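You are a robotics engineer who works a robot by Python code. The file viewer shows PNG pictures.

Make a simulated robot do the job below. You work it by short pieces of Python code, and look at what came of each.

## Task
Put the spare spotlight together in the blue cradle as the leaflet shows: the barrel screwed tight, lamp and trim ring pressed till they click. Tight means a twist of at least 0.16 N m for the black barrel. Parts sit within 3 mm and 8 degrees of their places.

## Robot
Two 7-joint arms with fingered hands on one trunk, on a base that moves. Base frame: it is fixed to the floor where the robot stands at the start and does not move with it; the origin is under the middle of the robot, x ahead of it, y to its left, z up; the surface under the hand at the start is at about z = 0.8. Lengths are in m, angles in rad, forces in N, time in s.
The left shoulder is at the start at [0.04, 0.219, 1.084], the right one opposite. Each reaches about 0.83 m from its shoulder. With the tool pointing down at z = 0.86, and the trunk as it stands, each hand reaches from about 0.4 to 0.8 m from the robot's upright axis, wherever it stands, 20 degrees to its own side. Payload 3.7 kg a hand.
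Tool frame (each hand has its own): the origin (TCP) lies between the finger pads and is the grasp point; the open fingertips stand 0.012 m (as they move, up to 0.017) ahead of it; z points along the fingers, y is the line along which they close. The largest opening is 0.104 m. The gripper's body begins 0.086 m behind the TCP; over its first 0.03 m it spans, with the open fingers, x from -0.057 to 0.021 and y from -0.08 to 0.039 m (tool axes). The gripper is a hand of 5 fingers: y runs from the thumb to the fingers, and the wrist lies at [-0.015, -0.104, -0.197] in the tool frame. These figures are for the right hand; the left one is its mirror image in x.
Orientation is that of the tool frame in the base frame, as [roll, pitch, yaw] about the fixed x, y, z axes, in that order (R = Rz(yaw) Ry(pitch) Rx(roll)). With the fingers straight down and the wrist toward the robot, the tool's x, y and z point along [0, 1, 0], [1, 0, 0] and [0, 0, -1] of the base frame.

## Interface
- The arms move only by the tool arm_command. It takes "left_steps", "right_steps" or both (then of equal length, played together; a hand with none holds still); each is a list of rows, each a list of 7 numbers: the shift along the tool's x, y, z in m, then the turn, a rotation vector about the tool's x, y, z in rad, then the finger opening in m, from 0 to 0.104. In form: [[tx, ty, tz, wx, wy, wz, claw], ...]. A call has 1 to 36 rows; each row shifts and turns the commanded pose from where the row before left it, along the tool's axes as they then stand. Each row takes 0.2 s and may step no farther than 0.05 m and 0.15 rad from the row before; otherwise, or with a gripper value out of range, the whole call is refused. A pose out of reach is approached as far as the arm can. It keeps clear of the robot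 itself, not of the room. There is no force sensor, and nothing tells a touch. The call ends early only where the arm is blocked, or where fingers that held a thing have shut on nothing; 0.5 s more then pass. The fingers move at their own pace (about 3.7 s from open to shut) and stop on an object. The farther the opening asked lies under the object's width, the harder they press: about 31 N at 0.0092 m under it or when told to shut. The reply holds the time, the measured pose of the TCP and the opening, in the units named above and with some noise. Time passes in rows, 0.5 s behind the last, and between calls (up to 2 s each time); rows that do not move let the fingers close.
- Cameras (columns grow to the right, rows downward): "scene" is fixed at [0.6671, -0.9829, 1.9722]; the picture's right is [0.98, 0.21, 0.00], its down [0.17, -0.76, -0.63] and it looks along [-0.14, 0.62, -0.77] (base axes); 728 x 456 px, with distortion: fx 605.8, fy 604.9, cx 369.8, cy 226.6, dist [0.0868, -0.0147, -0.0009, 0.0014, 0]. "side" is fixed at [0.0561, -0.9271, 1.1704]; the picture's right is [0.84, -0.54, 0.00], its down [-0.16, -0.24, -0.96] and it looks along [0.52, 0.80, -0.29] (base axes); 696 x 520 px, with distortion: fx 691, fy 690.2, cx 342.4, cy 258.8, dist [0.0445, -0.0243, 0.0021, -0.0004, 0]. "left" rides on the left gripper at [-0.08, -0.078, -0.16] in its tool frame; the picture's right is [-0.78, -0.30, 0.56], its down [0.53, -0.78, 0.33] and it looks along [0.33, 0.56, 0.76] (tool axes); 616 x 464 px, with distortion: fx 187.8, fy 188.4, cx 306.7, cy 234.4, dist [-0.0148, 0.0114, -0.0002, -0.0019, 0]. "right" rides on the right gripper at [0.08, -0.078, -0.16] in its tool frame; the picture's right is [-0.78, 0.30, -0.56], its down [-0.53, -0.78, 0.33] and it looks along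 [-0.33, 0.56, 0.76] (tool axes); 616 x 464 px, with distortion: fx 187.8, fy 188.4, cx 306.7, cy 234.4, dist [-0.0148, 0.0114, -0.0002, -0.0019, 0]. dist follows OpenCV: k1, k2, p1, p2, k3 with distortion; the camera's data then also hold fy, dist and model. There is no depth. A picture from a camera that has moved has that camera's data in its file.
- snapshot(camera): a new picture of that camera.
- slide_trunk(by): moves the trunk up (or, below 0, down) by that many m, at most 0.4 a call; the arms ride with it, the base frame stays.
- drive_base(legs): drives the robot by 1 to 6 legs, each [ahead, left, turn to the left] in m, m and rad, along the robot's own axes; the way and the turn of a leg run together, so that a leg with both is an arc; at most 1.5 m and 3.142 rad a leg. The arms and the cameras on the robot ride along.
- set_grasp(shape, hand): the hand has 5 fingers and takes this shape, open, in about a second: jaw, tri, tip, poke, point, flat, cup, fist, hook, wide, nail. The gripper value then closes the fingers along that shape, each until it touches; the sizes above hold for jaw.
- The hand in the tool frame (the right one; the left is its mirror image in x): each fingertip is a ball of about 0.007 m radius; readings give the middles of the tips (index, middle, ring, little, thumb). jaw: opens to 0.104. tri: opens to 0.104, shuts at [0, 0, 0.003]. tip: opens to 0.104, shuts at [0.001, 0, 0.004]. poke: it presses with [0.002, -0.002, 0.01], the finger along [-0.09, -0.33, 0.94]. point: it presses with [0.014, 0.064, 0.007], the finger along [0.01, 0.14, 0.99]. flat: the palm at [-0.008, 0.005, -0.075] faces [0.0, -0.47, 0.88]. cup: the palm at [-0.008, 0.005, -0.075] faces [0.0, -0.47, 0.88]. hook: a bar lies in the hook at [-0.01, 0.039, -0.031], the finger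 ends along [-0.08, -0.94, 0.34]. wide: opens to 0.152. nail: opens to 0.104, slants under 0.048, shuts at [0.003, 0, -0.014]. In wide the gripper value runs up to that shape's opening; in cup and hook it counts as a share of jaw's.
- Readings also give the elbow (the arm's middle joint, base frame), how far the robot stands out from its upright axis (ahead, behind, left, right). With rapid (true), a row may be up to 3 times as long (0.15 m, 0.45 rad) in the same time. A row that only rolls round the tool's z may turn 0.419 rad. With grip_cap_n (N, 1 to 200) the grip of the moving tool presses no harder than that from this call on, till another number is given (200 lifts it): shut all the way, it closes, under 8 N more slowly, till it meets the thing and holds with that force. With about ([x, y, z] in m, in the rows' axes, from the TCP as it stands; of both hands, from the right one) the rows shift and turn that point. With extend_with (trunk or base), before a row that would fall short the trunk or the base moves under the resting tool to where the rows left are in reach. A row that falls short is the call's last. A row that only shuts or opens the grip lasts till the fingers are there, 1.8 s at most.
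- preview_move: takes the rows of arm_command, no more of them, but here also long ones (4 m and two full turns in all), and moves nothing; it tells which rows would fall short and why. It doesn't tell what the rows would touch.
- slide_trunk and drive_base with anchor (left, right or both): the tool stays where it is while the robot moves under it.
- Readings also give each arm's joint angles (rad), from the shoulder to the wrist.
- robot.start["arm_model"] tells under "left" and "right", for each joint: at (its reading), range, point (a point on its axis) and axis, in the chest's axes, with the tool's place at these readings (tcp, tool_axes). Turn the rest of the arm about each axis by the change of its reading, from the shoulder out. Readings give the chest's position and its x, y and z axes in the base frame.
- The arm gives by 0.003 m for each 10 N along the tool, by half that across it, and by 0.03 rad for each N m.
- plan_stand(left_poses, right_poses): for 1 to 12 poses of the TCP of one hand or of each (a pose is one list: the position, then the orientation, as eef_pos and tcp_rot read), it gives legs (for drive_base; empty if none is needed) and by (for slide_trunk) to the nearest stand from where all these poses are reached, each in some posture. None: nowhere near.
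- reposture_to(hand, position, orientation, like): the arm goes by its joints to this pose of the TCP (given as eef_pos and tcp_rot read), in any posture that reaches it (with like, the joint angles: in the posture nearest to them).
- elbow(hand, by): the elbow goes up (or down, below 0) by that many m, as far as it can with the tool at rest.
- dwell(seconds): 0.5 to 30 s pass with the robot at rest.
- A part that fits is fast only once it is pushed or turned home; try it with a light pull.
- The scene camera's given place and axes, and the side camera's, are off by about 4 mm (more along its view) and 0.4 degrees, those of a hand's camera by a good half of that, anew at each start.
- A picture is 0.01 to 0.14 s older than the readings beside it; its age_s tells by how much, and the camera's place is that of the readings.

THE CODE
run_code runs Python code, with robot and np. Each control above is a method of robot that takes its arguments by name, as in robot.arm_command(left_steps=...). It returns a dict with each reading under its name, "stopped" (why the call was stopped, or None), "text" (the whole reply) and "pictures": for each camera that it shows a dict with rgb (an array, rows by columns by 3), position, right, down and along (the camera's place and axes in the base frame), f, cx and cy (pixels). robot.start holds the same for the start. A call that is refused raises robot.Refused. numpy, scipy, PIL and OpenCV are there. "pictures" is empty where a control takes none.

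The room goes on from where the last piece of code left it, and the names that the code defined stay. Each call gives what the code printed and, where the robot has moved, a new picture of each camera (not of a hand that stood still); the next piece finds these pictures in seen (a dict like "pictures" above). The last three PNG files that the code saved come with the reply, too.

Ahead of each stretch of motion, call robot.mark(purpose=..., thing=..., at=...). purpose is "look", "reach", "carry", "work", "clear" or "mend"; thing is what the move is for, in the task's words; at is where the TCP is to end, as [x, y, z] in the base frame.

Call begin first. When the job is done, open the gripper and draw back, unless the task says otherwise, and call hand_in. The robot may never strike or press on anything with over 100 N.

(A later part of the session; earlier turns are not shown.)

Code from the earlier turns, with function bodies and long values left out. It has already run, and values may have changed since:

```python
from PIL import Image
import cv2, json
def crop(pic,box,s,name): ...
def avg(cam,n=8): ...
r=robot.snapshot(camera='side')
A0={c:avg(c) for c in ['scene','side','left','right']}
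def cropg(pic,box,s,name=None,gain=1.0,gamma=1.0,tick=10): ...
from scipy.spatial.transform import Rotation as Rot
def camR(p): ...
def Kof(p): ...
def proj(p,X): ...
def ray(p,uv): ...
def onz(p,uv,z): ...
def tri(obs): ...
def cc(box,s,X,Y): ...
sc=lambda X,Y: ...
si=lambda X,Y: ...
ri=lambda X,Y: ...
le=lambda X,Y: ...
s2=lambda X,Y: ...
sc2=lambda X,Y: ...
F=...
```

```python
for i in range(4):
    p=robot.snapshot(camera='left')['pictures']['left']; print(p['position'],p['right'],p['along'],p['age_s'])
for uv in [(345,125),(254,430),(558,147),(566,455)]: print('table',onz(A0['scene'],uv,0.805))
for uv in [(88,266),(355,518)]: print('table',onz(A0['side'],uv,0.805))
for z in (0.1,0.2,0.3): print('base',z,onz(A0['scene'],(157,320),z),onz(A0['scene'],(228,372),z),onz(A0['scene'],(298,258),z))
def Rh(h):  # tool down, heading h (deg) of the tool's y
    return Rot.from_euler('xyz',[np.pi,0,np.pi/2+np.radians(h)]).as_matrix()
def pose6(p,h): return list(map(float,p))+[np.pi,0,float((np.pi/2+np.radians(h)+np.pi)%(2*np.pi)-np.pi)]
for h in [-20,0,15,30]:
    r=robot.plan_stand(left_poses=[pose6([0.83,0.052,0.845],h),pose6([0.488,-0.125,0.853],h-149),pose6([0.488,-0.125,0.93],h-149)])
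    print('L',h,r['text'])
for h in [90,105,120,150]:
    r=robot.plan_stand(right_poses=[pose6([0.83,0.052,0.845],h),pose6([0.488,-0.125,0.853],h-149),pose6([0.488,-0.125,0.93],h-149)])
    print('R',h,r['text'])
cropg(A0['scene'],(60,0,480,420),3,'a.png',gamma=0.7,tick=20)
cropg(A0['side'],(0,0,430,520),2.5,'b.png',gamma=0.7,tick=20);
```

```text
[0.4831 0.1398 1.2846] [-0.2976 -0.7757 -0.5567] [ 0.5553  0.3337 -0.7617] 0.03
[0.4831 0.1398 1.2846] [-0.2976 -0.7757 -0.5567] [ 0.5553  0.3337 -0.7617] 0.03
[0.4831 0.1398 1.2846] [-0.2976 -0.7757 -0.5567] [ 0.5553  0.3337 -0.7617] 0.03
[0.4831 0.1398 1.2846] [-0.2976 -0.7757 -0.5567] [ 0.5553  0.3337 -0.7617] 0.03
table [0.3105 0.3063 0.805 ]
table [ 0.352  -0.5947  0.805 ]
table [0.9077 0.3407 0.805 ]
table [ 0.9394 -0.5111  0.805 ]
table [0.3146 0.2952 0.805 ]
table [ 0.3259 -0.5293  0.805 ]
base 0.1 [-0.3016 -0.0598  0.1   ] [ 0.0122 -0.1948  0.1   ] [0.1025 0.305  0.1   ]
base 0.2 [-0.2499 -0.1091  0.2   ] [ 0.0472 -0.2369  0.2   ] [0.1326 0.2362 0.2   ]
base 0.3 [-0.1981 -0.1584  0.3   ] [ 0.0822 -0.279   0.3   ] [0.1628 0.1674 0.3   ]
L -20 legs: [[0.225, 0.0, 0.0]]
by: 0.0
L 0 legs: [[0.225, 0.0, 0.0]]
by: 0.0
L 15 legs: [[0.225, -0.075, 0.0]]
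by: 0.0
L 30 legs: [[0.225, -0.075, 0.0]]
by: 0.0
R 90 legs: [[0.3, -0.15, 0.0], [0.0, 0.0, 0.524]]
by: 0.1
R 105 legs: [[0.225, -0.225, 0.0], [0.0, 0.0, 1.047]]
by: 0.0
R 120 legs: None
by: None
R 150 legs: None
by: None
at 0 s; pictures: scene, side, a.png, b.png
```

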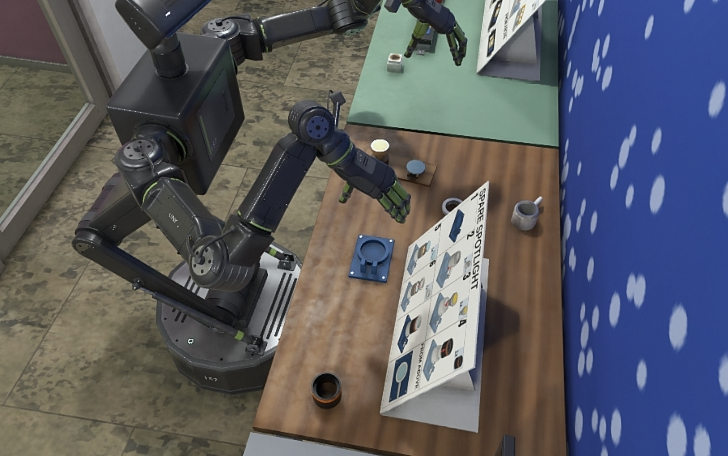

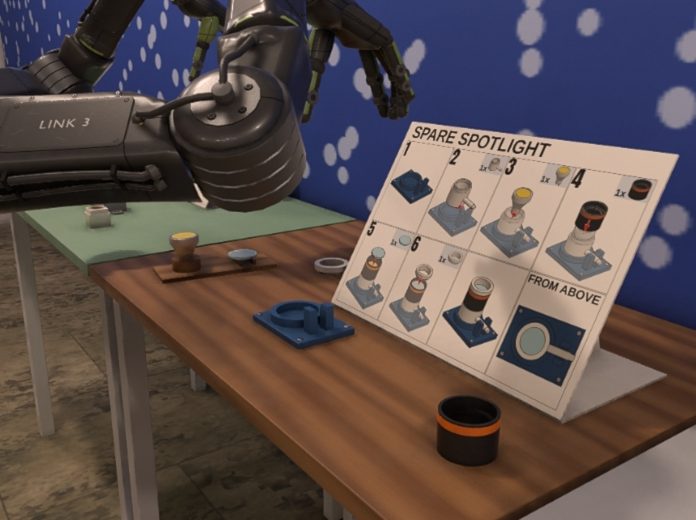

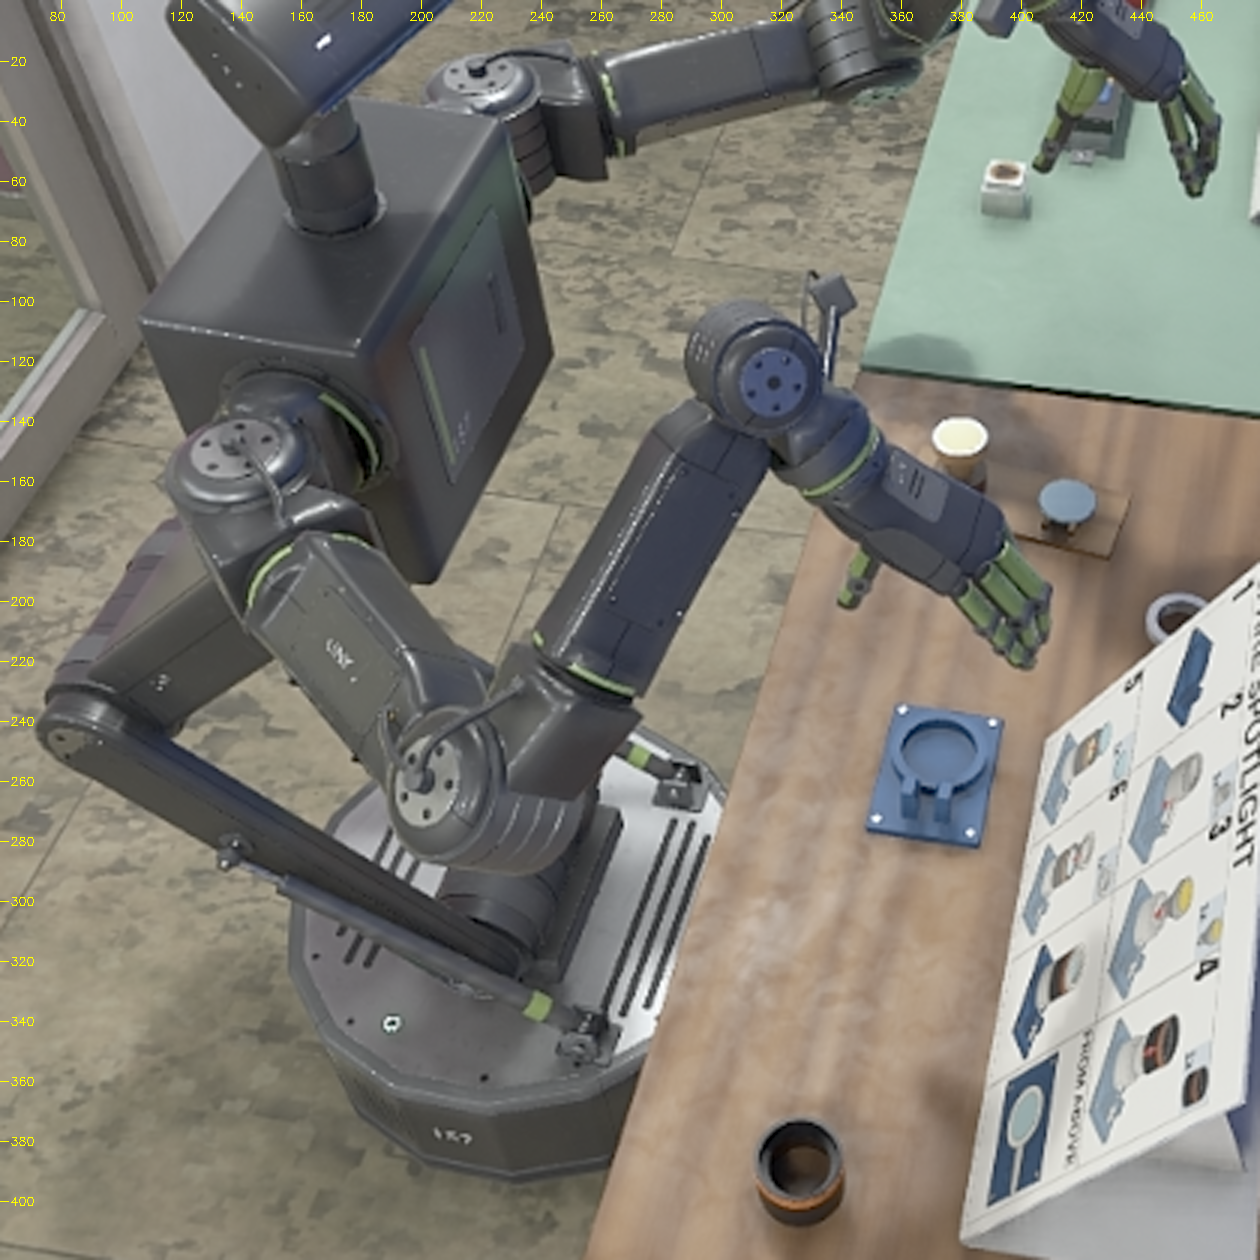

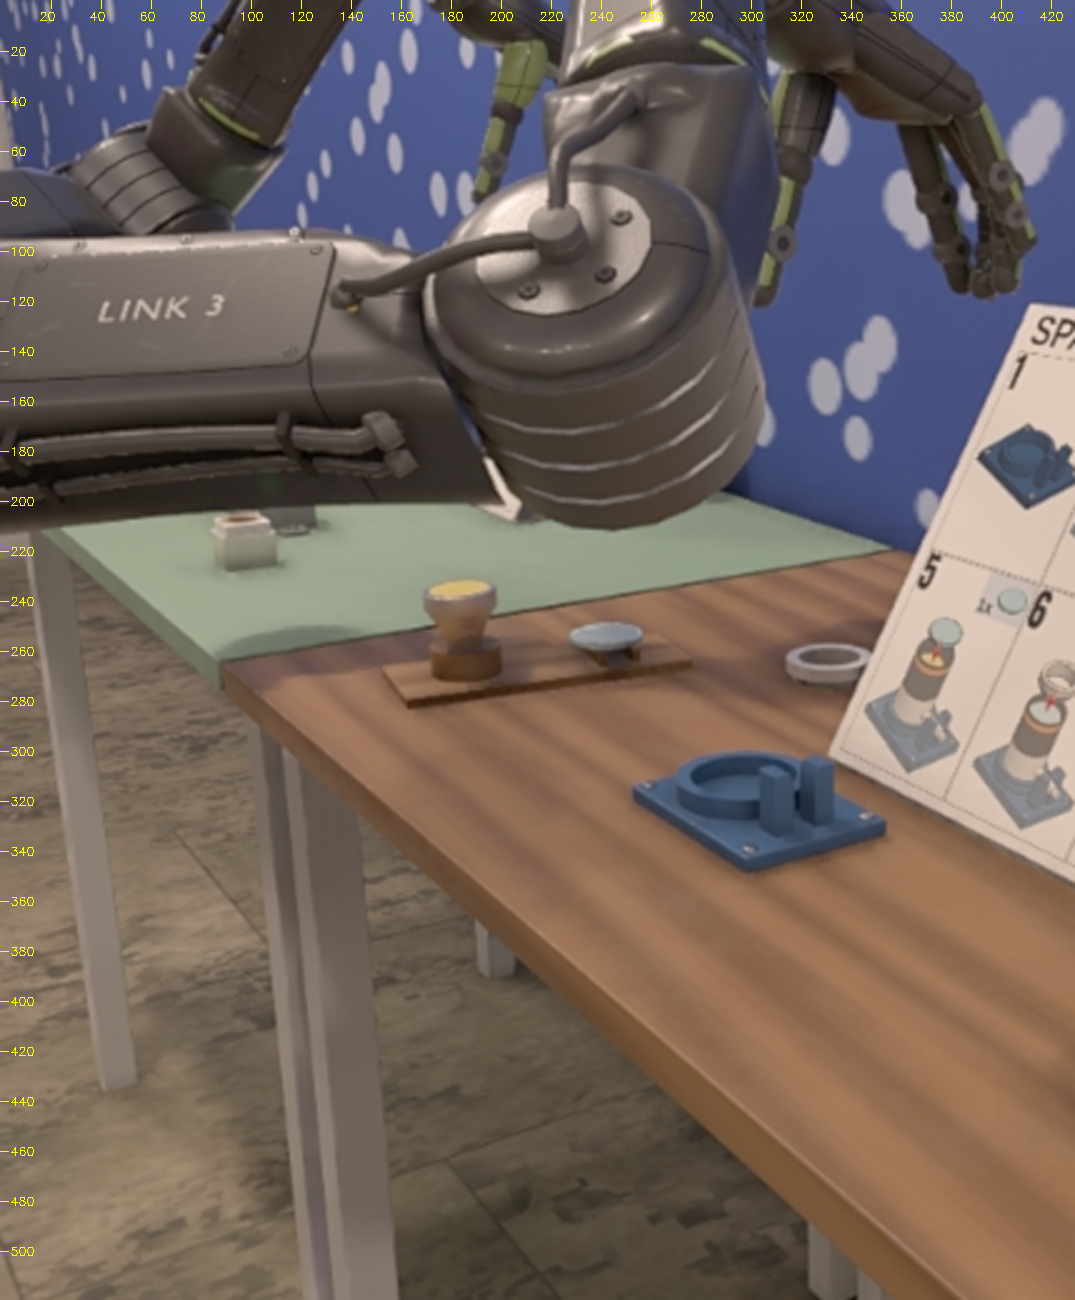

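```python
AM=robot.start['arm_model']
def rodr(a,t):
    K=np.array([[0,-a[2],a[1]],[a[2],0,-a[0]],[-a[1],a[0],0]]); return np.eye(3)+np.sin(t)*K+(1-np.cos(t))*K@K
_AM={}
for hd in AM:
    m=AM[hd]; ax=np.array(m['axis']); ax/=np.linalg.norm(ax,axis=1)[:,None]
    u,s,vt=np.linalg.svd(np.array(m['tool_axes']).T)
    _AM[hd]=dict(at=np.array(m['at']),ax=ax,pt=np.array(m['point']),tcp=np.array(m['tcp']),R=u@vt,rng=np.array(m['range']))
def fk(hand,q,jac=False):
    m=_AM[hand]; R=np.eye(3); t=np.zeros(3); pts=[];axs=[]
    for i in range(7):
        p=R@m['pt'][i]+t; a=R@m['ax'][i]; pts.append(p); axs.append(a)
        Ri=rodr(a,q[i]-m['at'][i]); R=Ri@R; t=Ri@(t-p)+p
    P=R@m['tcp']+t; Rt=R@m['R']; pts=np.array(pts); axs=np.array(axs)
    if jac:
        J=np.vstack([np.cross(axs,P-pts).T,axs.T]); return P,Rt,pts,J
    return P,Rt,pts
def ik(hand,p,R,q0,chest,it=60,center=0.0):
    m=_AM[hand]; q=np.array(q0,float); lo=m['rng'][:,0]+0.03; hi=m['rng'][:,1]-0.03; p=np.array(p)-chest
    for k in range(it):
        P,Rt,pts,J=fk(hand,q,True)
        e=np.r_[p-P,0.3*Rot.from_matrix(R@Rt.T).as_rotvec()]; J[3:]*=0.3
        if np.linalg.norm(e)<1e-4 and k>3: break
        W=np.ones(7)
        for _ in range(3):
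            Jw=J*W; dq=Jw.T@np.linalg.solve(Jw@Jw.T+1e-4*np.eye(6),e)
            if k<3 and center:
                u=(q-(lo+hi)/2)/((hi-lo)/2); g=-center*u**5
                dq+=(np.eye(7)-np.linalg.pinv(J))@g
            bad=((q<=lo+1e-6)&(dq<0))|((q>=hi-1e-6)&(dq>0))
            if not bad.any(): break
            W[bad]=0
        dq*=min(1,0.3/(np.abs(dq).max()+1e-9)); q=np.clip(q+dq,lo,hi)
    return q,np.linalg.norm(e),pts+chest
def follow(hand,wps,q0,chest,n=12,verbose=True):
    q=q0; out=[]
    for a,b in zip(wps[:-1],wps[1:]):
        em=0
        for t in np.linspace(0,1,n)[1:]:
            w=np.array(a)*(1-t)+np.array(b)*t
            q,e,pts=ik(hand,w[:3],Rh(w[3]),q,chest,center=0.1); em=max(em,e)
        if verbose: print('  ',np.array(b),'err %.3f'%em,q.round(2),'elb',pts[3].round(2))
        out.append(em)
    return q,out
qL0=np.array(robot.start['left_joint angles']); qR0=np.array(robot.start['right_joint angles'])
for b in [(0.13,-0.05,0.0),(0.13,-0.05,0.1),(0.15,-0.05,0.12)]:
    ch=np.array([0.003,0,1.084])+b; print('stand',b)
    follow('left',[[0.559+b[0],0.22+b[1],1.124+b[2],0],[0.83,0.052,0.93,0],[0.83,0.052,0.845,0],[0.83,0.052,0.93,0],[0.55,0.05,0.95,-90],[0.488,-0.125,0.93,-149],[0.488,-0.125,0.85,-149],[0.445,0.175,0.95,-90],[0.445,0.175,0.865,-90],[0.488,-0.125,0.89,-90],[0.545,0.16,0.825,-90],[0.66,0.05,0.815,-70]],qL0,ch)
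    follow('right',[[0.515+b[0],-0.227+b[1],1.099+b[2],0],[0.474,-0.49,0.93,45],[0.474,-0.49,0.83,45],[0.488,-0.125,0.95,150],[0.488,-0.125,0.89,180],[0.488,-0.125,0.89,90],[0.488,-0.125,0.89,45],[0.488,-0.125,0.89,0],[0.488,-0.125,0.89,-30]],qR0,ch)
for uv,z in [((179,115),1.2),((228,41),1.2),((244,118),0.9),((203,193),0.9),((203,193),0.85),((203,193),0.8)]: print(onz(A0['scene'],uv,z))
for z in (0.2,0.25,0.3):
    print([onz(A0['right'],uv,z).round(3) for uv in [(131,392),(128,420),(113,455)]])
print(tri([(A0['scene'],(288,261)),(A0['right'],(100,422))]))
```

```text
stand (0.13, -0.05, 0.0)
Traceback (most recent call last):
  File "code6", line 49, in <module>
    follow('left',[[0.559+b[0],0.22+b[1],1.124+b[2],0],[0.83,0.052,0.93,0],[0.83,0.052,0.845,0],[0.83,0.052,0.93,0],[0.55,0.05,0.95,-90],[0.488,-0.125,0.93,-149],[0.488,-0.125,0.85,-149],[0.445,0.175,0.95,-90],[0.445,0.175,0.865,-90],[0.488,-0.125,0.89,-90],[0.545,0.16,0.825,-90],[0.66,0.05,0.815,-70]],qL0,ch)
    ~~~~~~^^^^^^^^^^^^^^^^^^^^^^^^^^^^^^^^^^^^^^^^^^^^^^^^^^^^^^^^^^^^^^^^^^^^^^^^^^^^^^^^^^^^^^^^^^^^^^^^^^^^^^^^^^^^^^^^^^^^^^^^^^^^^^^^^^^^^^^^^^^^^^^^^^^^^^^^^^^^^^^^^^^^^^^^^^^^^^^^^^^^^^^^^^^^^^^^^^^^^^^^^^^^^^^^^^^^^^^^^^^^^^^^^^^^^^^^^^^^^^^^^^^^^^^^^^^^^^^^^^^^^^^^^^^^^^^^^^^^^^^^^^^^^^^^^^^^^^^^^^^^^
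  File "code6", line 42, in follow
    q,e,pts=ik(hand,w[:3],Rh(w[3]),q,chest,center=0.1); em=max(em,e)
            ~~^^^^^^^^^^^^^^^^^^^^^^^^^^^^^^^^^^^^^^^^
  File "code6", line 30, in ik
    dq+=(np.eye(7)-np.linalg.pinv(J))@g
         ~~~~~~~~~^~~~~~~~~~~~~~~~~~
ValueError: operands could not be broadcast together with shapes (7,7) (7,6)
at 0 s; pictures: none, as the robot has not moved
```

```python
def ik(hand,p,R,q0,chest,it=60,center=0.0):
    m=_AM[hand]; q=np.array(q0,float); lo=m['rng'][:,0]+0.03; hi=m['rng'][:,1]-0.03; p=np.array(p)-chest
    for k in range(it):
        P,Rt,pts,J=fk(hand,q,True)
        e=np.r_[p-P,0.3*Rot.from_matrix(R@Rt.T).as_rotvec()]; J[3:]*=0.3
        if np.linalg.norm(e)<1e-4 and k>3: break
        W=np.ones(7)
        for _ in range(3):
            Jw=J*W; dq=Jw.T@np.linalg.solve(Jw@Jw.T+1e-4*np.eye(6),e)
            if k<3 and center:
                u=(q-(lo+hi)/2)/((hi-lo)/2); g=-center*u**5
                dq+=(np.eye(7)-np.linalg.pinv(J)@J)@g
            bad=((q<=lo+1e-6)&(dq<0))|((q>=hi-1e-6)&(dq>0))
            if not bad.any(): break
            W[bad]=0
        dq*=min(1,0.3/(np.abs(dq).max()+1e-9)); q=np.clip(q+dq,lo,hi)
    return q,np.linalg.norm(e),pts+chest
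for b in [(0.13,-0.05,0.0),(0.13,-0.05,0.1),(0.15,-0.05,0.12)]:
    ch=np.array([0.003,0,1.084])+b; print('stand',b)
    follow('left',[[0.559+b[0],0.22+b[1],1.124+b[2],0],[0.83,0.052,0.93,0],[0.83,0.052,0.845,0],[0.83,0.052,0.93,0],[0.55,0.05,0.95,-90],[0.488,-0.125,0.93,-149],[0.488,-0.125,0.85,-149],[0.445,0.175,0.95,-90],[0.445,0.175,0.865,-90],[0.488,-0.125,0.89,-90],[0.545,0.16,0.825,-90],[0.66,0.05,0.815,-70]],qL0,ch)
    follow('right',[[0.515+b[0],-0.227+b[1],1.099+b[2],0],[0.474,-0.49,0.93,45],[0.474,-0.49,0.83,45],[0.488,-0.125,0.95,150],[0.488,-0.125,0.89,180],[0.488,-0.125,0.89,90],[0.488,-0.125,0.89,45],[0.488,-0.125,0.89,0],[0.488,-0.125,0.89,-30]],qR0,ch)
for uv,z in [((179,115),1.2),((228,41),1.2),((244,118),0.9),((203,193),0.9),((203,193),0.85),((203,193),0.8)]: print(onz(A0['scene'],uv,z))
for z in (0.2,0.25,0.3):
    print([onz(A0['right'],uv,z).round(3) for uv in [(131,392),(128,420),(113,455)]])
print(tri([(A0['scene'],(288,261)),(A0['right'],(100,422))]))
```

```text
stand (0.13, -0.05, 0.0)
   [0.83  0.052 0.93  0.   ] err 0.000 [ 1.49  0.22 -1.19  0.91  0.9  -1.28  0.65] elb [0.48 0.22 1.07]
   [0.83  0.052 0.845 0.   ] err 0.000 [ 1.36  0.23 -1.25  0.91  0.84 -1.14  0.7 ] elb [0.48 0.22 1.03]
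   [0.83  0.052 0.93  0.   ] err 0.000 [ 1.5   0.23 -1.22  0.91  0.92 -1.27  0.66] elb [0.48 0.22 1.07]
   [  0.55   0.05   0.95 -90.  ] err 0.000 [ 1.33  0.76 -1.05  1.85  1.82 -1.4  -0.51] elb [0.41 0.38 1.04]
   [   0.488   -0.125    0.93  -149.   ] err 0.000 [ 1.45  0.1  -1.27  1.43  2.03 -1.64 -1.21] elb [0.49 0.18 1.05]
   [   0.488   -0.125    0.85  -149.   ] err 0.000 [ 1.36  0.12 -1.41  1.43  1.97 -1.51 -1.31] elb [0.48 0.19 1.02]
   [  0.445   0.175   0.95  -90.   ] err 0.000 [ 1.38  1.36 -1.12  2.19  2.12 -1.32 -0.74] elb [0.25 0.48 1.08]
   [  0.445   0.175   0.865 -90.   ] err 0.000 [ 1.15  1.39 -1.2   2.21  1.96 -1.13 -0.87] elb [0.24 0.48 1.06]
   [  0.488  -0.125   0.89  -90.   ] err 0.000 [ 1.36  0.37 -1.33  1.92  1.48 -1.14 -0.06] elb [0.47 0.26 1.03]
   [  0.545   0.16    0.825 -90.   ] err 0.000 [ 1.11  1.07 -1.18  1.82  1.87 -1.2  -0.96] elb [0.32 0.44 1.02]
   [  0.66    0.05    0.815 -70.   ] err 0.000 [ 1.19  0.65 -1.22  1.5   1.55 -1.08 -0.5 ] elb [0.42 0.35 0.99]
   [ 0.474 -0.49   0.93  45.   ] err 0.142 [-1.12  1.46  1.34  2.32 -1.66  1.23 -2.97] elb [ 0.16 -0.59  1.07]
   [ 0.474 -0.49   0.83  45.   ] err 0.142 [-1.12  1.47  0.85  2.25 -2.04  0.84 -2.97] elb [ 0.16 -0.59  1.07]
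   [  0.488  -0.125   0.95  150.   ] err 0.179 [-0.57  2.54  0.34  2.13 -2.83 -0.92 -2.57] elb [ 0.33 -0.44  1.3 ]
   [  0.488  -0.125   0.89  180.   ] err 0.274 [-0.82  2.54  0.47  2.17 -2.83 -0.74 -2.97] elb [ 0.32 -0.45  1.3 ]
   [ 0.488 -0.125  0.89  90.   ] err 0.248 [-0.72  2.54  0.39  2.23 -2.83 -0.29 -1.93] elb [ 0.36 -0.44  1.27]
   [ 0.488 -0.125  0.89  45.   ] err 0.048 [-0.89  2.46  0.82  2.39 -2.09  0.61 -1.97] elb [ 0.38 -0.46  1.24]
   [ 0.488 -0.125  0.89   0.   ] err 0.018 [-1.12  2.54  1.16  2.46 -2.09  1.35 -1.2 ] elb [ 0.42 -0.43  1.2 ]
   [  0.488  -0.125   0.89  -30.   ] err 0.058 [-1.12  2.54  1.22  2.42 -1.88  1.55 -0.83] elb [ 0.42 -0.43  1.2 ]
stand (0.13, -0.05, 0.1)
   [0.83  0.052 0.93  0.   ] err 0.000 [ 1.31  0.22 -1.2   0.9   0.78 -1.13  0.69] elb [0.48 0.22 1.11]
   [0.83  0.052 0.845 0.   ] err 0.000 [ 1.2   0.16 -1.23  0.75  0.73 -0.95  0.69] elb [0.47 0.2  1.08]
   [0.83  0.052 0.93  0.   ] err 0.000 [ 1.31  0.22 -1.19  0.9   0.78 -1.13  0.68] elb [0.48 0.22 1.11]
   [  0.55   0.05   0.95 -90.  ] err 0.000 [ 1.12  0.79 -1.11  1.86  1.67 -1.25 -0.62] elb [0.39 0.38 1.09]
   [   0.488   -0.125    0.93  -149.   ] err 0.000 [ 1.26  0.11 -1.34  1.42  1.87 -1.55 -1.32] elb [0.47 0.19 1.09]
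   [   0.488   -0.125    0.85  -149.   ] err 0.000 [ 1.17  0.1  -1.46  1.33  1.81 -1.44 -1.45] elb [0.46 0.18 1.06]
   [  0.445   0.175   0.95  -90.   ] err 0.000 [ 1.08  1.38 -1.17  2.2   1.93 -1.11 -0.88] elb [0.24 0.48 1.15]
   [  0.445   0.175   0.865 -90.   ] err 0.000 [ 0.87  1.32 -1.23  2.12  1.79 -0.94 -0.99] elb [0.25 0.47 1.13]
   [  0.488  -0.125   0.89  -90.   ] err 0.000 [ 1.07  0.36 -1.33  1.87  1.24 -1.11 -0.17] elb [0.44 0.26 1.04]
   [  0.545   0.16    0.825 -90.   ] err 0.000 [ 0.87  1.   -1.16  1.7   1.76 -1.08 -1.1 ] elb [0.32 0.43 1.07]
   [  0.66    0.05    0.815 -70.   ] err 0.000 [ 0.98  0.58 -1.17  1.36  1.46 -0.97 -0.65] elb [0.4  0.33 1.04]
   [ 0.474 -0.49   0.93  45.   ] err 0.060 [-0.41  2.35 -0.65  1.88 -2.52 -0.63 -2.27] elb [ 0.27 -0.5   1.37]
   [ 0.474 -0.49   0.83  45.   ] err 0.000 [-0.72  2.13 -0.42  1.76 -2.45 -0.5  -2.45] elb [ 0.29 -0.54  1.29]
   [  0.488  -0.125   0.95  150.   ] err 0.177 [-0.85  2.54  0.28  2.18 -2.83 -0.6  -2.89] elb [ 0.38 -0.45  1.35]
   [  0.488  -0.125   0.89  180.   ] err 0.290 [-1.05  2.54  0.47  2.16 -2.83 -0.51 -2.97] elb [ 0.36 -0.45  1.36]
   [ 0.488 -0.125  0.89  90.   ] err 0.257 [-1.07  2.54  0.48  2.15 -2.83 -0.11 -2.11] elb [ 0.41 -0.44  1.3 ]
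   [ 0.488 -0.125  0.89  45.   ] err 0.034 [-1.12  2.54  0.66  2.34 -2.67  0.59 -1.58] elb [ 0.42 -0.44  1.29]
   [ 0.488 -0.125  0.89   0.   ] err 0.058 [-1.12  2.54  0.78  2.45 -2.44  1.09 -1.03] elb [ 0.42 -0.44  1.29]
   [  0.488  -0.125   0.89  -30.   ] err 0.093 [-1.12  2.54  0.87  2.43 -2.15  1.3  -0.72] elb [ 0.42 -0.44  1.29]
stand (0.15, -0.05, 0.12)
   [0.83  0.052 0.93  0.   ] err 0.000 [ 1.26  0.28 -1.22  1.03  0.75 -1.15  0.77] elb [0.49 0.24 1.12]
   [0.83  0.052 0.845 0.   ] err 0.000 [ 1.14  0.22 -1.25  0.89  0.67 -0.97  0.78] elb [0.48 0.22 1.08]
   [0.83  0.052 0.93  0.   ] err 0.000 [ 1.25  0.28 -1.2   1.03  0.73 -1.15  0.76] elb [0.49 0.24 1.11]
   [  0.55   0.05   0.95 -90.  ] err 0.000 [ 1.09  0.83 -1.16  1.94  1.64 -1.18 -0.6 ] elb [0.4  0.39 1.11]
   [   0.488   -0.125    0.93  -149.   ] err 0.000 [ 1.22  0.13 -1.37  1.49  1.83 -1.5  -1.28] elb [0.49 0.19 1.1 ]
   [   0.488   -0.125    0.85  -149.   ] err 0.000 [ 1.12  0.12 -1.47  1.39  1.76 -1.4  -1.42] elb [0.48 0.19 1.07]
   [  0.445   0.175   0.95  -90.   ] err 0.000 [ 1.    1.43 -1.19  2.26  1.89 -1.03 -0.9 ] elb [0.25 0.48 1.18]
   [  0.445   0.175   0.865 -90.   ] err 0.000 [ 0.8   1.35 -1.25  2.16  1.74 -0.87 -1.01] elb [0.26 0.47 1.15]
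   [  0.488  -0.125   0.89  -90.   ] err 0.000 [ 1.    0.37 -1.33  1.92  1.16 -1.11 -0.14] elb [0.45 0.26 1.04]
   [  0.545   0.16    0.825 -90.   ] err 0.000 [ 0.8   1.02 -1.16  1.75  1.73 -1.02 -1.11] elb [0.33 0.43 1.09]
   [  0.66    0.05    0.815 -70.   ] err 0.000 [ 0.92  0.61 -1.17  1.43  1.41 -0.93 -0.62] elb [0.41 0.34 1.05]
   [ 0.474 -0.49   0.93  45.   ] err 0.061 [-0.44  2.33 -0.7   1.91 -2.41 -0.62 -2.42] elb [ 0.29 -0.51  1.39]
   [ 0.474 -0.49   0.83  45.   ] err 0.000 [-0.73  2.05 -0.43  1.78 -2.47 -0.46 -2.51] elb [ 0.3  -0.55  1.3 ]
   [  0.488  -0.125   0.95  150.   ] err 0.171 [-0.9   2.54  0.27  2.23 -2.83 -0.5  -2.94] elb [ 0.41 -0.45  1.36]
   [  0.488  -0.125   0.89  180.   ] err 0.290 [-1.07  2.54  0.46  2.21 -2.83 -0.43 -2.97] elb [ 0.39 -0.45  1.38]
   [ 0.488 -0.125  0.89  90.   ] err 0.256 [-1.12  2.54  0.49  2.18 -2.83 -0.04 -2.14] elb [ 0.44 -0.44  1.3 ]
   [ 0.488 -0.125  0.89  45.   ] err 0.024 [-1.12  2.54  0.58  2.39 -2.83  0.6  -1.45] elb [ 0.44 -0.44  1.31]
   [ 0.488 -0.125  0.89   0.   ] err 0.070 [-1.12  2.54  0.71  2.48 -2.51  1.07 -0.98] elb [ 0.44 -0.44  1.31]
   [  0.488  -0.125   0.89  -30.   ] err 0.103 [-1.12  2.54  0.81  2.47 -2.2   1.27 -0.67] elb [ 0.44 -0.44  1.31]
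[ 0.1141 -0.1727  1.2   ]
[0.1191 0.0777 1.2   ]
[0.0705 0.1694 0.9   ]
[ 0.0679 -0.1086  0.9   ]
[ 0.0399 -0.0679  0.85  ]
[ 0.012  -0.0271  0.8   ]
[array([ 0.186, -0.189,  0.2  ]), array([ 0.119, -0.233,  0.2  ]), array([ 0.044, -0.253,  0.2  ])]
[array([ 0.197, -0.187,  0.25 ]), array([ 0.134, -0.229,  0.25 ]), array([ 0.062, -0.248,  0.25 ])]
[array([ 0.209, -0.185,  0.3  ]), array([ 0.149, -0.225,  0.3  ]), array([ 0.081, -0.243,  0.3  ])]
(array([ 0.2767, -0.1548,  0.7474]), array([[ 0.2377,  0.0827],
       [-0.4311,  0.6065]]))
at 0 s; pictures: none, as the robot has not moved
```

```python
from scipy.interpolate import PchipInterpolator
def Rw(w): return Rh(w[3])@Rot.from_rotvec(np.radians([w[4],w[5],0])).as_matrix()
def W(x,y,z,h,g,a=0,b=0): return np.array([x,y,z,h,a,b,g],float)
def sample(wps,v=0.04,om=7.5,gs=0.0056,ease=True,n=None):
    wps=np.array(wps,float); d=np.diff(wps,axis=0)
    vv=np.broadcast_to(v,len(d))
    T=np.maximum.reduce([np.linalg.norm(d[:,:3],axis=1)/vv,np.linalg.norm(d[:,3:6],axis=1)/om,np.abs(d[:,6])/gs,np.full(len(d),0.3)])
    t=np.r_[0,np.cumsum(T)]; f=PchipInterpolator(t,wps,axis=0)
    N=n or int(np.ceil(t[-1]+(1.5 if ease else 0)))
    while True:
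        wgt=np.ones(N)
        if ease and N>=4: wgt[0]=0.45; wgt[1]=0.85; wgt[-1]=0.35; wgt[-2]=0.75
        s=np.r_[0,np.cumsum(wgt)]/wgt.sum()*t[-1]; S=f(s); dd=np.diff(S,axis=0)
        if np.linalg.norm(dd[:,:3],axis=1).max()<0.048 and np.linalg.norm(dd[:,3:6],axis=1).max()<8.5: return S
        N+=1
def torows(S,c=np.zeros(3)):
    rows=[]
    for a,b in zip(S[:-1],S[1:]):
        Ra,Rb=Rw(a),Rw(b)
        rows.append([float(x) for x in np.r_[Ra.T@((b[:3]-Rb@c)-(a[:3]-Ra@c)),Rot.from_matrix(Ra.T@Rb).as_rotvec(),np.clip(b[6],0,0.104)]])
    return rows
def meas(r,hand):
    R=Rot.from_euler('xyz',r[hand+'_tcp_rot']).as_matrix()
    h=np.degrees(np.arctan2(R[1,1]-R[0,0],R[0,1]+R[1,0])); v=np.degrees(Rot.from_matrix(Rh(h).T@R).as_rotvec())
    return np.r_[r[hand+'_eef_pos'],h,v[0],v[1],r[hand+'_gripper_width']]
L0=meas(robot.start,'left');R0=meas(robot.start,'right');print(L0,R0)
def prev(hand,start,wps,b=(0,0,0)):
    S=[start]+[W(*(np.array(w[:3])-b),w[3],0.1) for w in wps]
    r=robot.preview_move(**{hand+'_steps':torows(S)}); return r['text']
for b in [(0.12,-0.05,0.0),(0.12,-0.05,0.1),(0.13,-0.02,0.1)]:
    print(b)
    print(prev('left',L0,[[0.83,0.052,0.93,0],[0.83,0.052,0.84,0],[0.83,0.052,0.93,0],[0.55,0.05,0.95,-90],[0.488,-0.125,0.93,-149],[0.488,-0.125,0.85,-149],[0.445,0.175,0.95,-110],[0.445,0.175,0.865,-110],[0.488,-0.125,0.89,-90],[0.488,-0.125,0.89,0],[0.488,-0.125,0.89,-90],[0.488,-0.125,0.89,-180],[0.488,-0.125,0.89,-210]],b))
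    print(prev('right',R0,[[0.474,-0.49,0.95,-10],[0.474,-0.49,0.83,-10],[0.474,-0.49,0.95,-10],[0.488,-0.125,0.95,30]]+[[0.488,-0.125,0.89,h] for h in (30,45,60,75,90,105,120)],b))
    print(prev('right',R0,[[0.474,-0.49,0.95,-10],[0.474,-0.49,0.83,-10],[0.474,-0.49,0.95,-10],[0.488,-0.125,0.95,30]]+[[0.488,-0.125,0.89,h] for h in (30,15,0,-15,-30,-45,-60,-75)],b))
```

```text
[ 0.5594  0.2207  1.124  -0.0456  0.1485 -0.      0.1037] [ 0.5151 -0.2269  1.0987 -0.0456  0.0233  0.      0.1034]
(0.12, -0.05, 0.0)
every row is in reach
left fingertips at the last pose, as now bent (base frame): [[0.32, -0.041, 0.888], [0.311, -0.055, 0.887], [0.302, -0.07, 0.891], [0.297, -0.084, 0.91], [0.419, -0.105, 0.889]]
right hand would fall short: row 8, 9, 10, 11 (row 8: joint 7 at its end (1 is at the shoulder); short by 0.001 m and 0.087 rad; another posture of the arm reaches the last pose; with extend_with the robot looks for a place from which the rows are in reach)
right fingertips at the last pose, as now bent (base frame): [[0.331, -0.028, 0.888], [0.345, -0.019, 0.887], [0.36, -0.01, 0.891], [0.374, -0.005, 0.91], [0.395, -0.127, 0.889]]
every row is in reach
right fingertips at the last pose, as now bent (base frame): [[0.386, -0.13, 0.888], [0.37, -0.135, 0.887], [0.354, -0.14, 0.891], [0.339, -0.142, 0.91], [0.35, -0.019, 0.889]]
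(0.12, -0.05, 0.1)
every row is in reach
left fingertips at the last pose, as now bent (base frame): [[0.321, -0.041, 0.788], [0.311, -0.055, 0.787], [0.302, -0.07, 0.791], [0.297, -0.084, 0.81], [0.419, -0.105, 0.789]]
right hand would fall short: row 9, 10, 11 (row 9: joint 3, 7 at its end (1 is at the shoulder); short by 0.001 m and 0.244 rad; another posture of the arm reaches the last pose; with extend_with the robot looks for a place from which the rows are in reach)
right fingertips at the last pose, as now bent (base frame): [[0.331, -0.028, 0.788], [0.346, -0.019, 0.787], [0.36, -0.01, 0.791], [0.374, -0.005, 0.81], [0.395, -0.127, 0.789]]
every row is in reach
right fingertips at the last pose, as now bent (base frame): [[0.386, -0.13, 0.788], [0.37, -0.135, 0.787], [0.354, -0.14, 0.791], [0.339, -0.142, 0.81], [0.35, -0.019, 0.789]]
(0.13, -0.02, 0.1)
every row is in reach
left fingertips at the last pose, as now bent (base frame): [[0.311, -0.071, 0.788], [0.301, -0.085, 0.787], [0.292, -0.1, 0.791], [0.287, -0.114, 0.81], [0.409, -0.135, 0.789]]
right hand would fall short: row 4, 9, 10, 11 (row 4: joint 4 at its end (1 is at the shoulder); short by 0.149 m and 0.279 rad; another posture of the arm reaches the last pose; with extend_with the robot looks for a place from which the rows are in reach)
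right fingertips at the last pose, as now bent (base frame): [[0.321, -0.058, 0.788], [0.336, -0.049, 0.787], [0.35, -0.04, 0.791], [0.364, -0.035, 0.81], [0.385, -0.157, 0.789]]
right hand would fall short: row 4 (row 4: joint 4 at its end (1 is at the shoulder); short by 0.149 m and 0.279 rad; another posture of the arm reaches the last pose; with extend_with the robot looks for a place from which the rows are in reach)
right fingertips at the last pose, as now bent (base frame): [[0.376, -0.16, 0.788], [0.36, -0.165, 0.787], [0.344, -0.17, 0.791], [0.329, -0.172, 0.81], [0.34, -0.049, 0.789]]
at 0 s; pictures: scene, side
```

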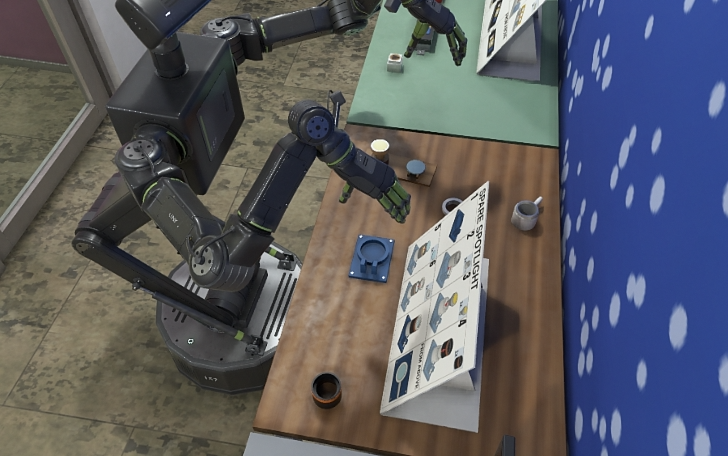

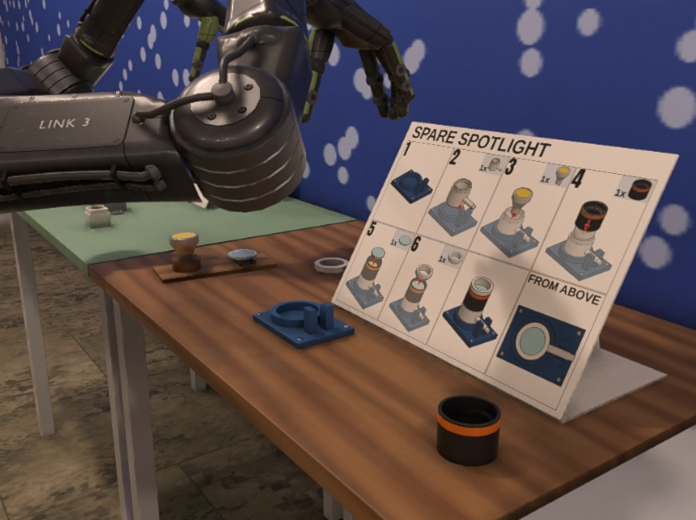

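```python
LOG=[]
robot.mark(purpose='reach',thing='spotlight housing',at=[0.83,0.052,0.845])
r=robot.slide_trunk(by=0.08); print(r['stopped']); LOG.append(r)
r=robot.drive_base(legs=[[0.125,-0.05,0.0]]); print(r['text']); LOG.append(r)
r=robot.set_grasp(shape='tri',hand='left'); print(r['text']); LOG.append(r)
```

```text
None
time_s: 3.6
left_eef_pos: [0.6829, 0.1697, 1.2044]
left_tcp_rot: [-3.137, 0.0, 1.568]
left_gripper_width: 0.1037
left_shape: jaw
left_fingertips: [[-0.0055, 0.0579, 0.0024], [0.0111, 0.0598, 0.004], [0.0283, 0.0601, -0.0006], [0.0426, 0.0568, -0.0188], [0.0002, -0.0594, 0.0026]]
left_joint angles: [1.602, 0.565, -0.747, 1.485, 0.986, -1.925, 0.595]
left_elbow: [0.4386, 0.3272, 1.1866]
right_eef_pos: [0.6367, -0.28, 1.1787]
right_tcp_rot: [-3.14, 0.0, 1.568]
right_gripper_width: 0.1034
right_shape: jaw
right_fingertips: [[0.0052, 0.0588, 0.0029], [-0.0114, 0.0585, 0.004], [-0.0277, 0.059, 0.0001], [-0.0427, 0.0572, -0.019], [0.0001, -0.059, 0.0017]]
right_joint angles: [1.604, 0.75, -0.864, 1.737, -1.977, 1.874, -2.375]
right_elbow: [0.4054, -0.4743, 1.1867]
trunk travel left (down, up): [-0.4, 0.071]
robot x, y, heading: [0.1238, -0.052, -0.006]
stands out: [0.636, 0.343, 0.457, 0.504]
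chest position: [0.1258, -0.05, 1.1625]
chest axes: [[1.0, -0.0026, -0.0033], [0.0026, 1.0, 0.0004], [0.0033, -0.0004, 1.0]]
time_s: 4.5
left_eef_pos: [0.6825, 0.1687, 1.2052]
left_tcp_rot: [-3.139, 0.0, 1.568]
left_gripper_width: 0.1026
left_shape: tri
left_fingertips: [[-0.0083, 0.0574, 0.0035], [0.0089, 0.0587, 0.0037], [0.025, -0.007, -0.0535], [0.0355, -0.0092, -0.0569], [0.0002, -0.06, 0.0027]]
left_joint angles: [1.602, 0.565, -0.747, 1.485, 0.984, -1.923, 0.595]
left_elbow: [0.4386, 0.3272, 1.1866]
right_eef_pos: [0.6377, -0.2779, 1.1791]
right_tcp_rot: [3.142, 0.0, 1.568]
right_gripper_width: 0.1034
right_shape: jaw
right_fingertips: [[0.0052, 0.0588, 0.0029], [-0.0114, 0.0585, 0.004], [-0.0277, 0.059, 0.0001], [-0.0427, 0.0572, -0.019], [0.0001, -0.059, 0.0017]]
right_joint angles: [1.604, 0.749, -0.864, 1.737, -1.977, 1.874, -2.377]
right_elbow: [0.4054, -0.4743, 1.1867]
trunk travel left (down, up): [-0.4, 0.071]
robot x, y, heading: [0.1237, -0.0519, -0.005]
stands out: [0.635, 0.343, 0.457, 0.504]
chest position: [0.1251, -0.0503, 1.1618]
chest axes: [[1.0, -0.0025, -0.0026], [0.0025, 1.0, 0.0002], [0.0026, -0.0002, 1.0]]
at 5 s; pictures: scene, right, left, side
```

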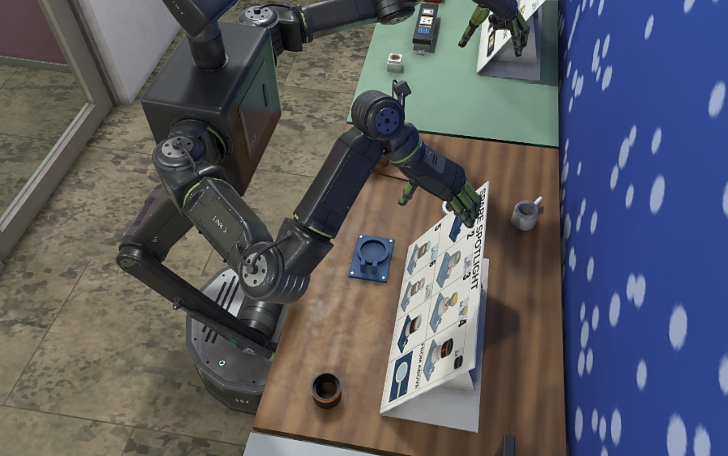

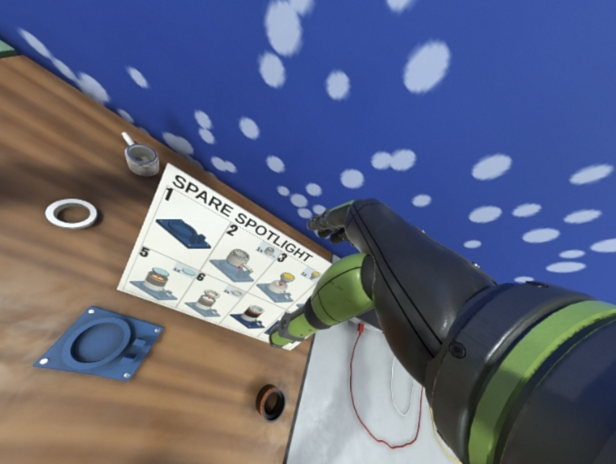

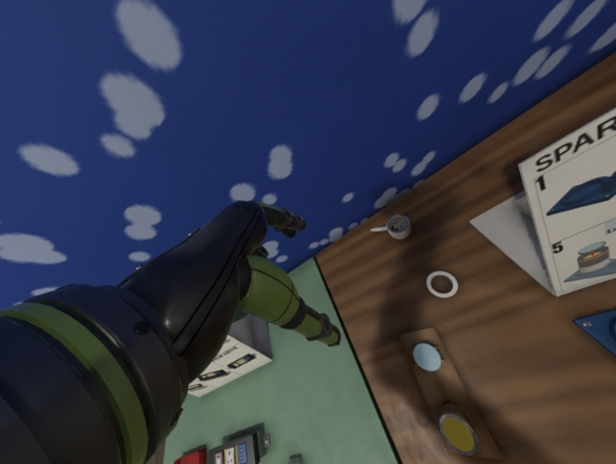

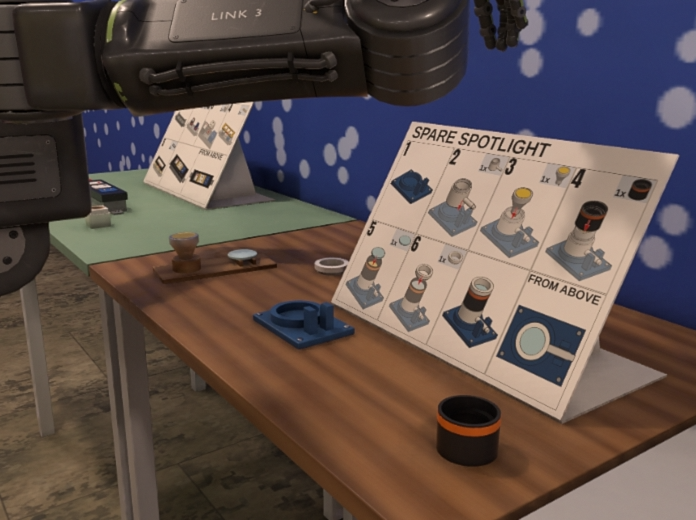

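```python
A1={c:avg(c) for c in ['scene','side','left','right']}
for rr,A in [(robot.start,A0),(LOG[-1],A1)]:
    for hd in ['left','right']:
        R=Rot.from_euler('xyz',rr[hd+'_tcp_rot']).as_matrix()
        print(hd,R.T@(A[hd]['position']-rr[hd+'_eef_pos']),R.T@A[hd]['along'],R.T@A[hd]['right'])
print('wall',tri([(A0['right'],(303,95)),(A1['right'],(249,128))]))
print('wall',tri([(A0['right'],(402,44)),(A1['right'],(337,85))]))
print('wall',tri([(A0['right'],(202,45)),(A1['right'],(137,77))]))
cropg(A1['right'],(20,120,200,390),5,'a.png',gamma=0.9)
cropg(A1['left'],(360,200,500,464),5,'b.png',gamma=0.7)
# rectified leaflet
def rectify(p,TL,TR,BL,w=1700,h=1200):
    u,v=np.meshgrid(np.linspace(0,1,w),np.linspace(0,1,h))
    X=TL+u.reshape(-1,1)*(TR-TL)+v.reshape(-1,1)*(BL-TL)
    m=proj(p,X).reshape(h,w,2).astype(np.float32)
    return np.clip(cv2.remap(p['rgb'].astype(np.float32),m[...,0],m[...,1],cv2.INTER_LANCZOS4),0,255).astype(np.uint8)
Image.fromarray(rectify(A1['side'],np.array([0.7203,-0.0878,1.0674]),np.array([0.7358,-0.513,1.0674]),np.array([0.5715,-0.092,0.8075]))).save('c.png')
```

```text
left [-0.081  -0.0767 -0.1604] [0.3341 0.557  0.7603] [-0.7759 -0.2955  0.5575]
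right [ 0.0794 -0.0791 -0.159 ] [-0.3327  0.555   0.7625] [-0.7752  0.2995 -0.5562]
left [-0.082  -0.0768 -0.1595] [0.3342 0.5553 0.7616] [-0.7769 -0.2952  0.5563]
right [ 0.0791 -0.0798 -0.1598] [-0.334   0.5537  0.7628] [-0.7755  0.2985 -0.5564]
wall (array([ 0.943 , -0.1113,  1.0202]), array([[-0.0287, -0.0692],
       [ 0.0405,  0.0666]]))
wall (array([ 0.9469, -0.2108,  1.2084]), array([[-0.0402, -0.2606],
       [ 0.0847,  0.2478]]))
wall (array([0.9312, 0.1216, 0.9441]), array([[-0.067 , -0.1231],
       [ 0.0992,  0.1194]]))
at 5 s; pictures: a.png, b.png, c.png
```

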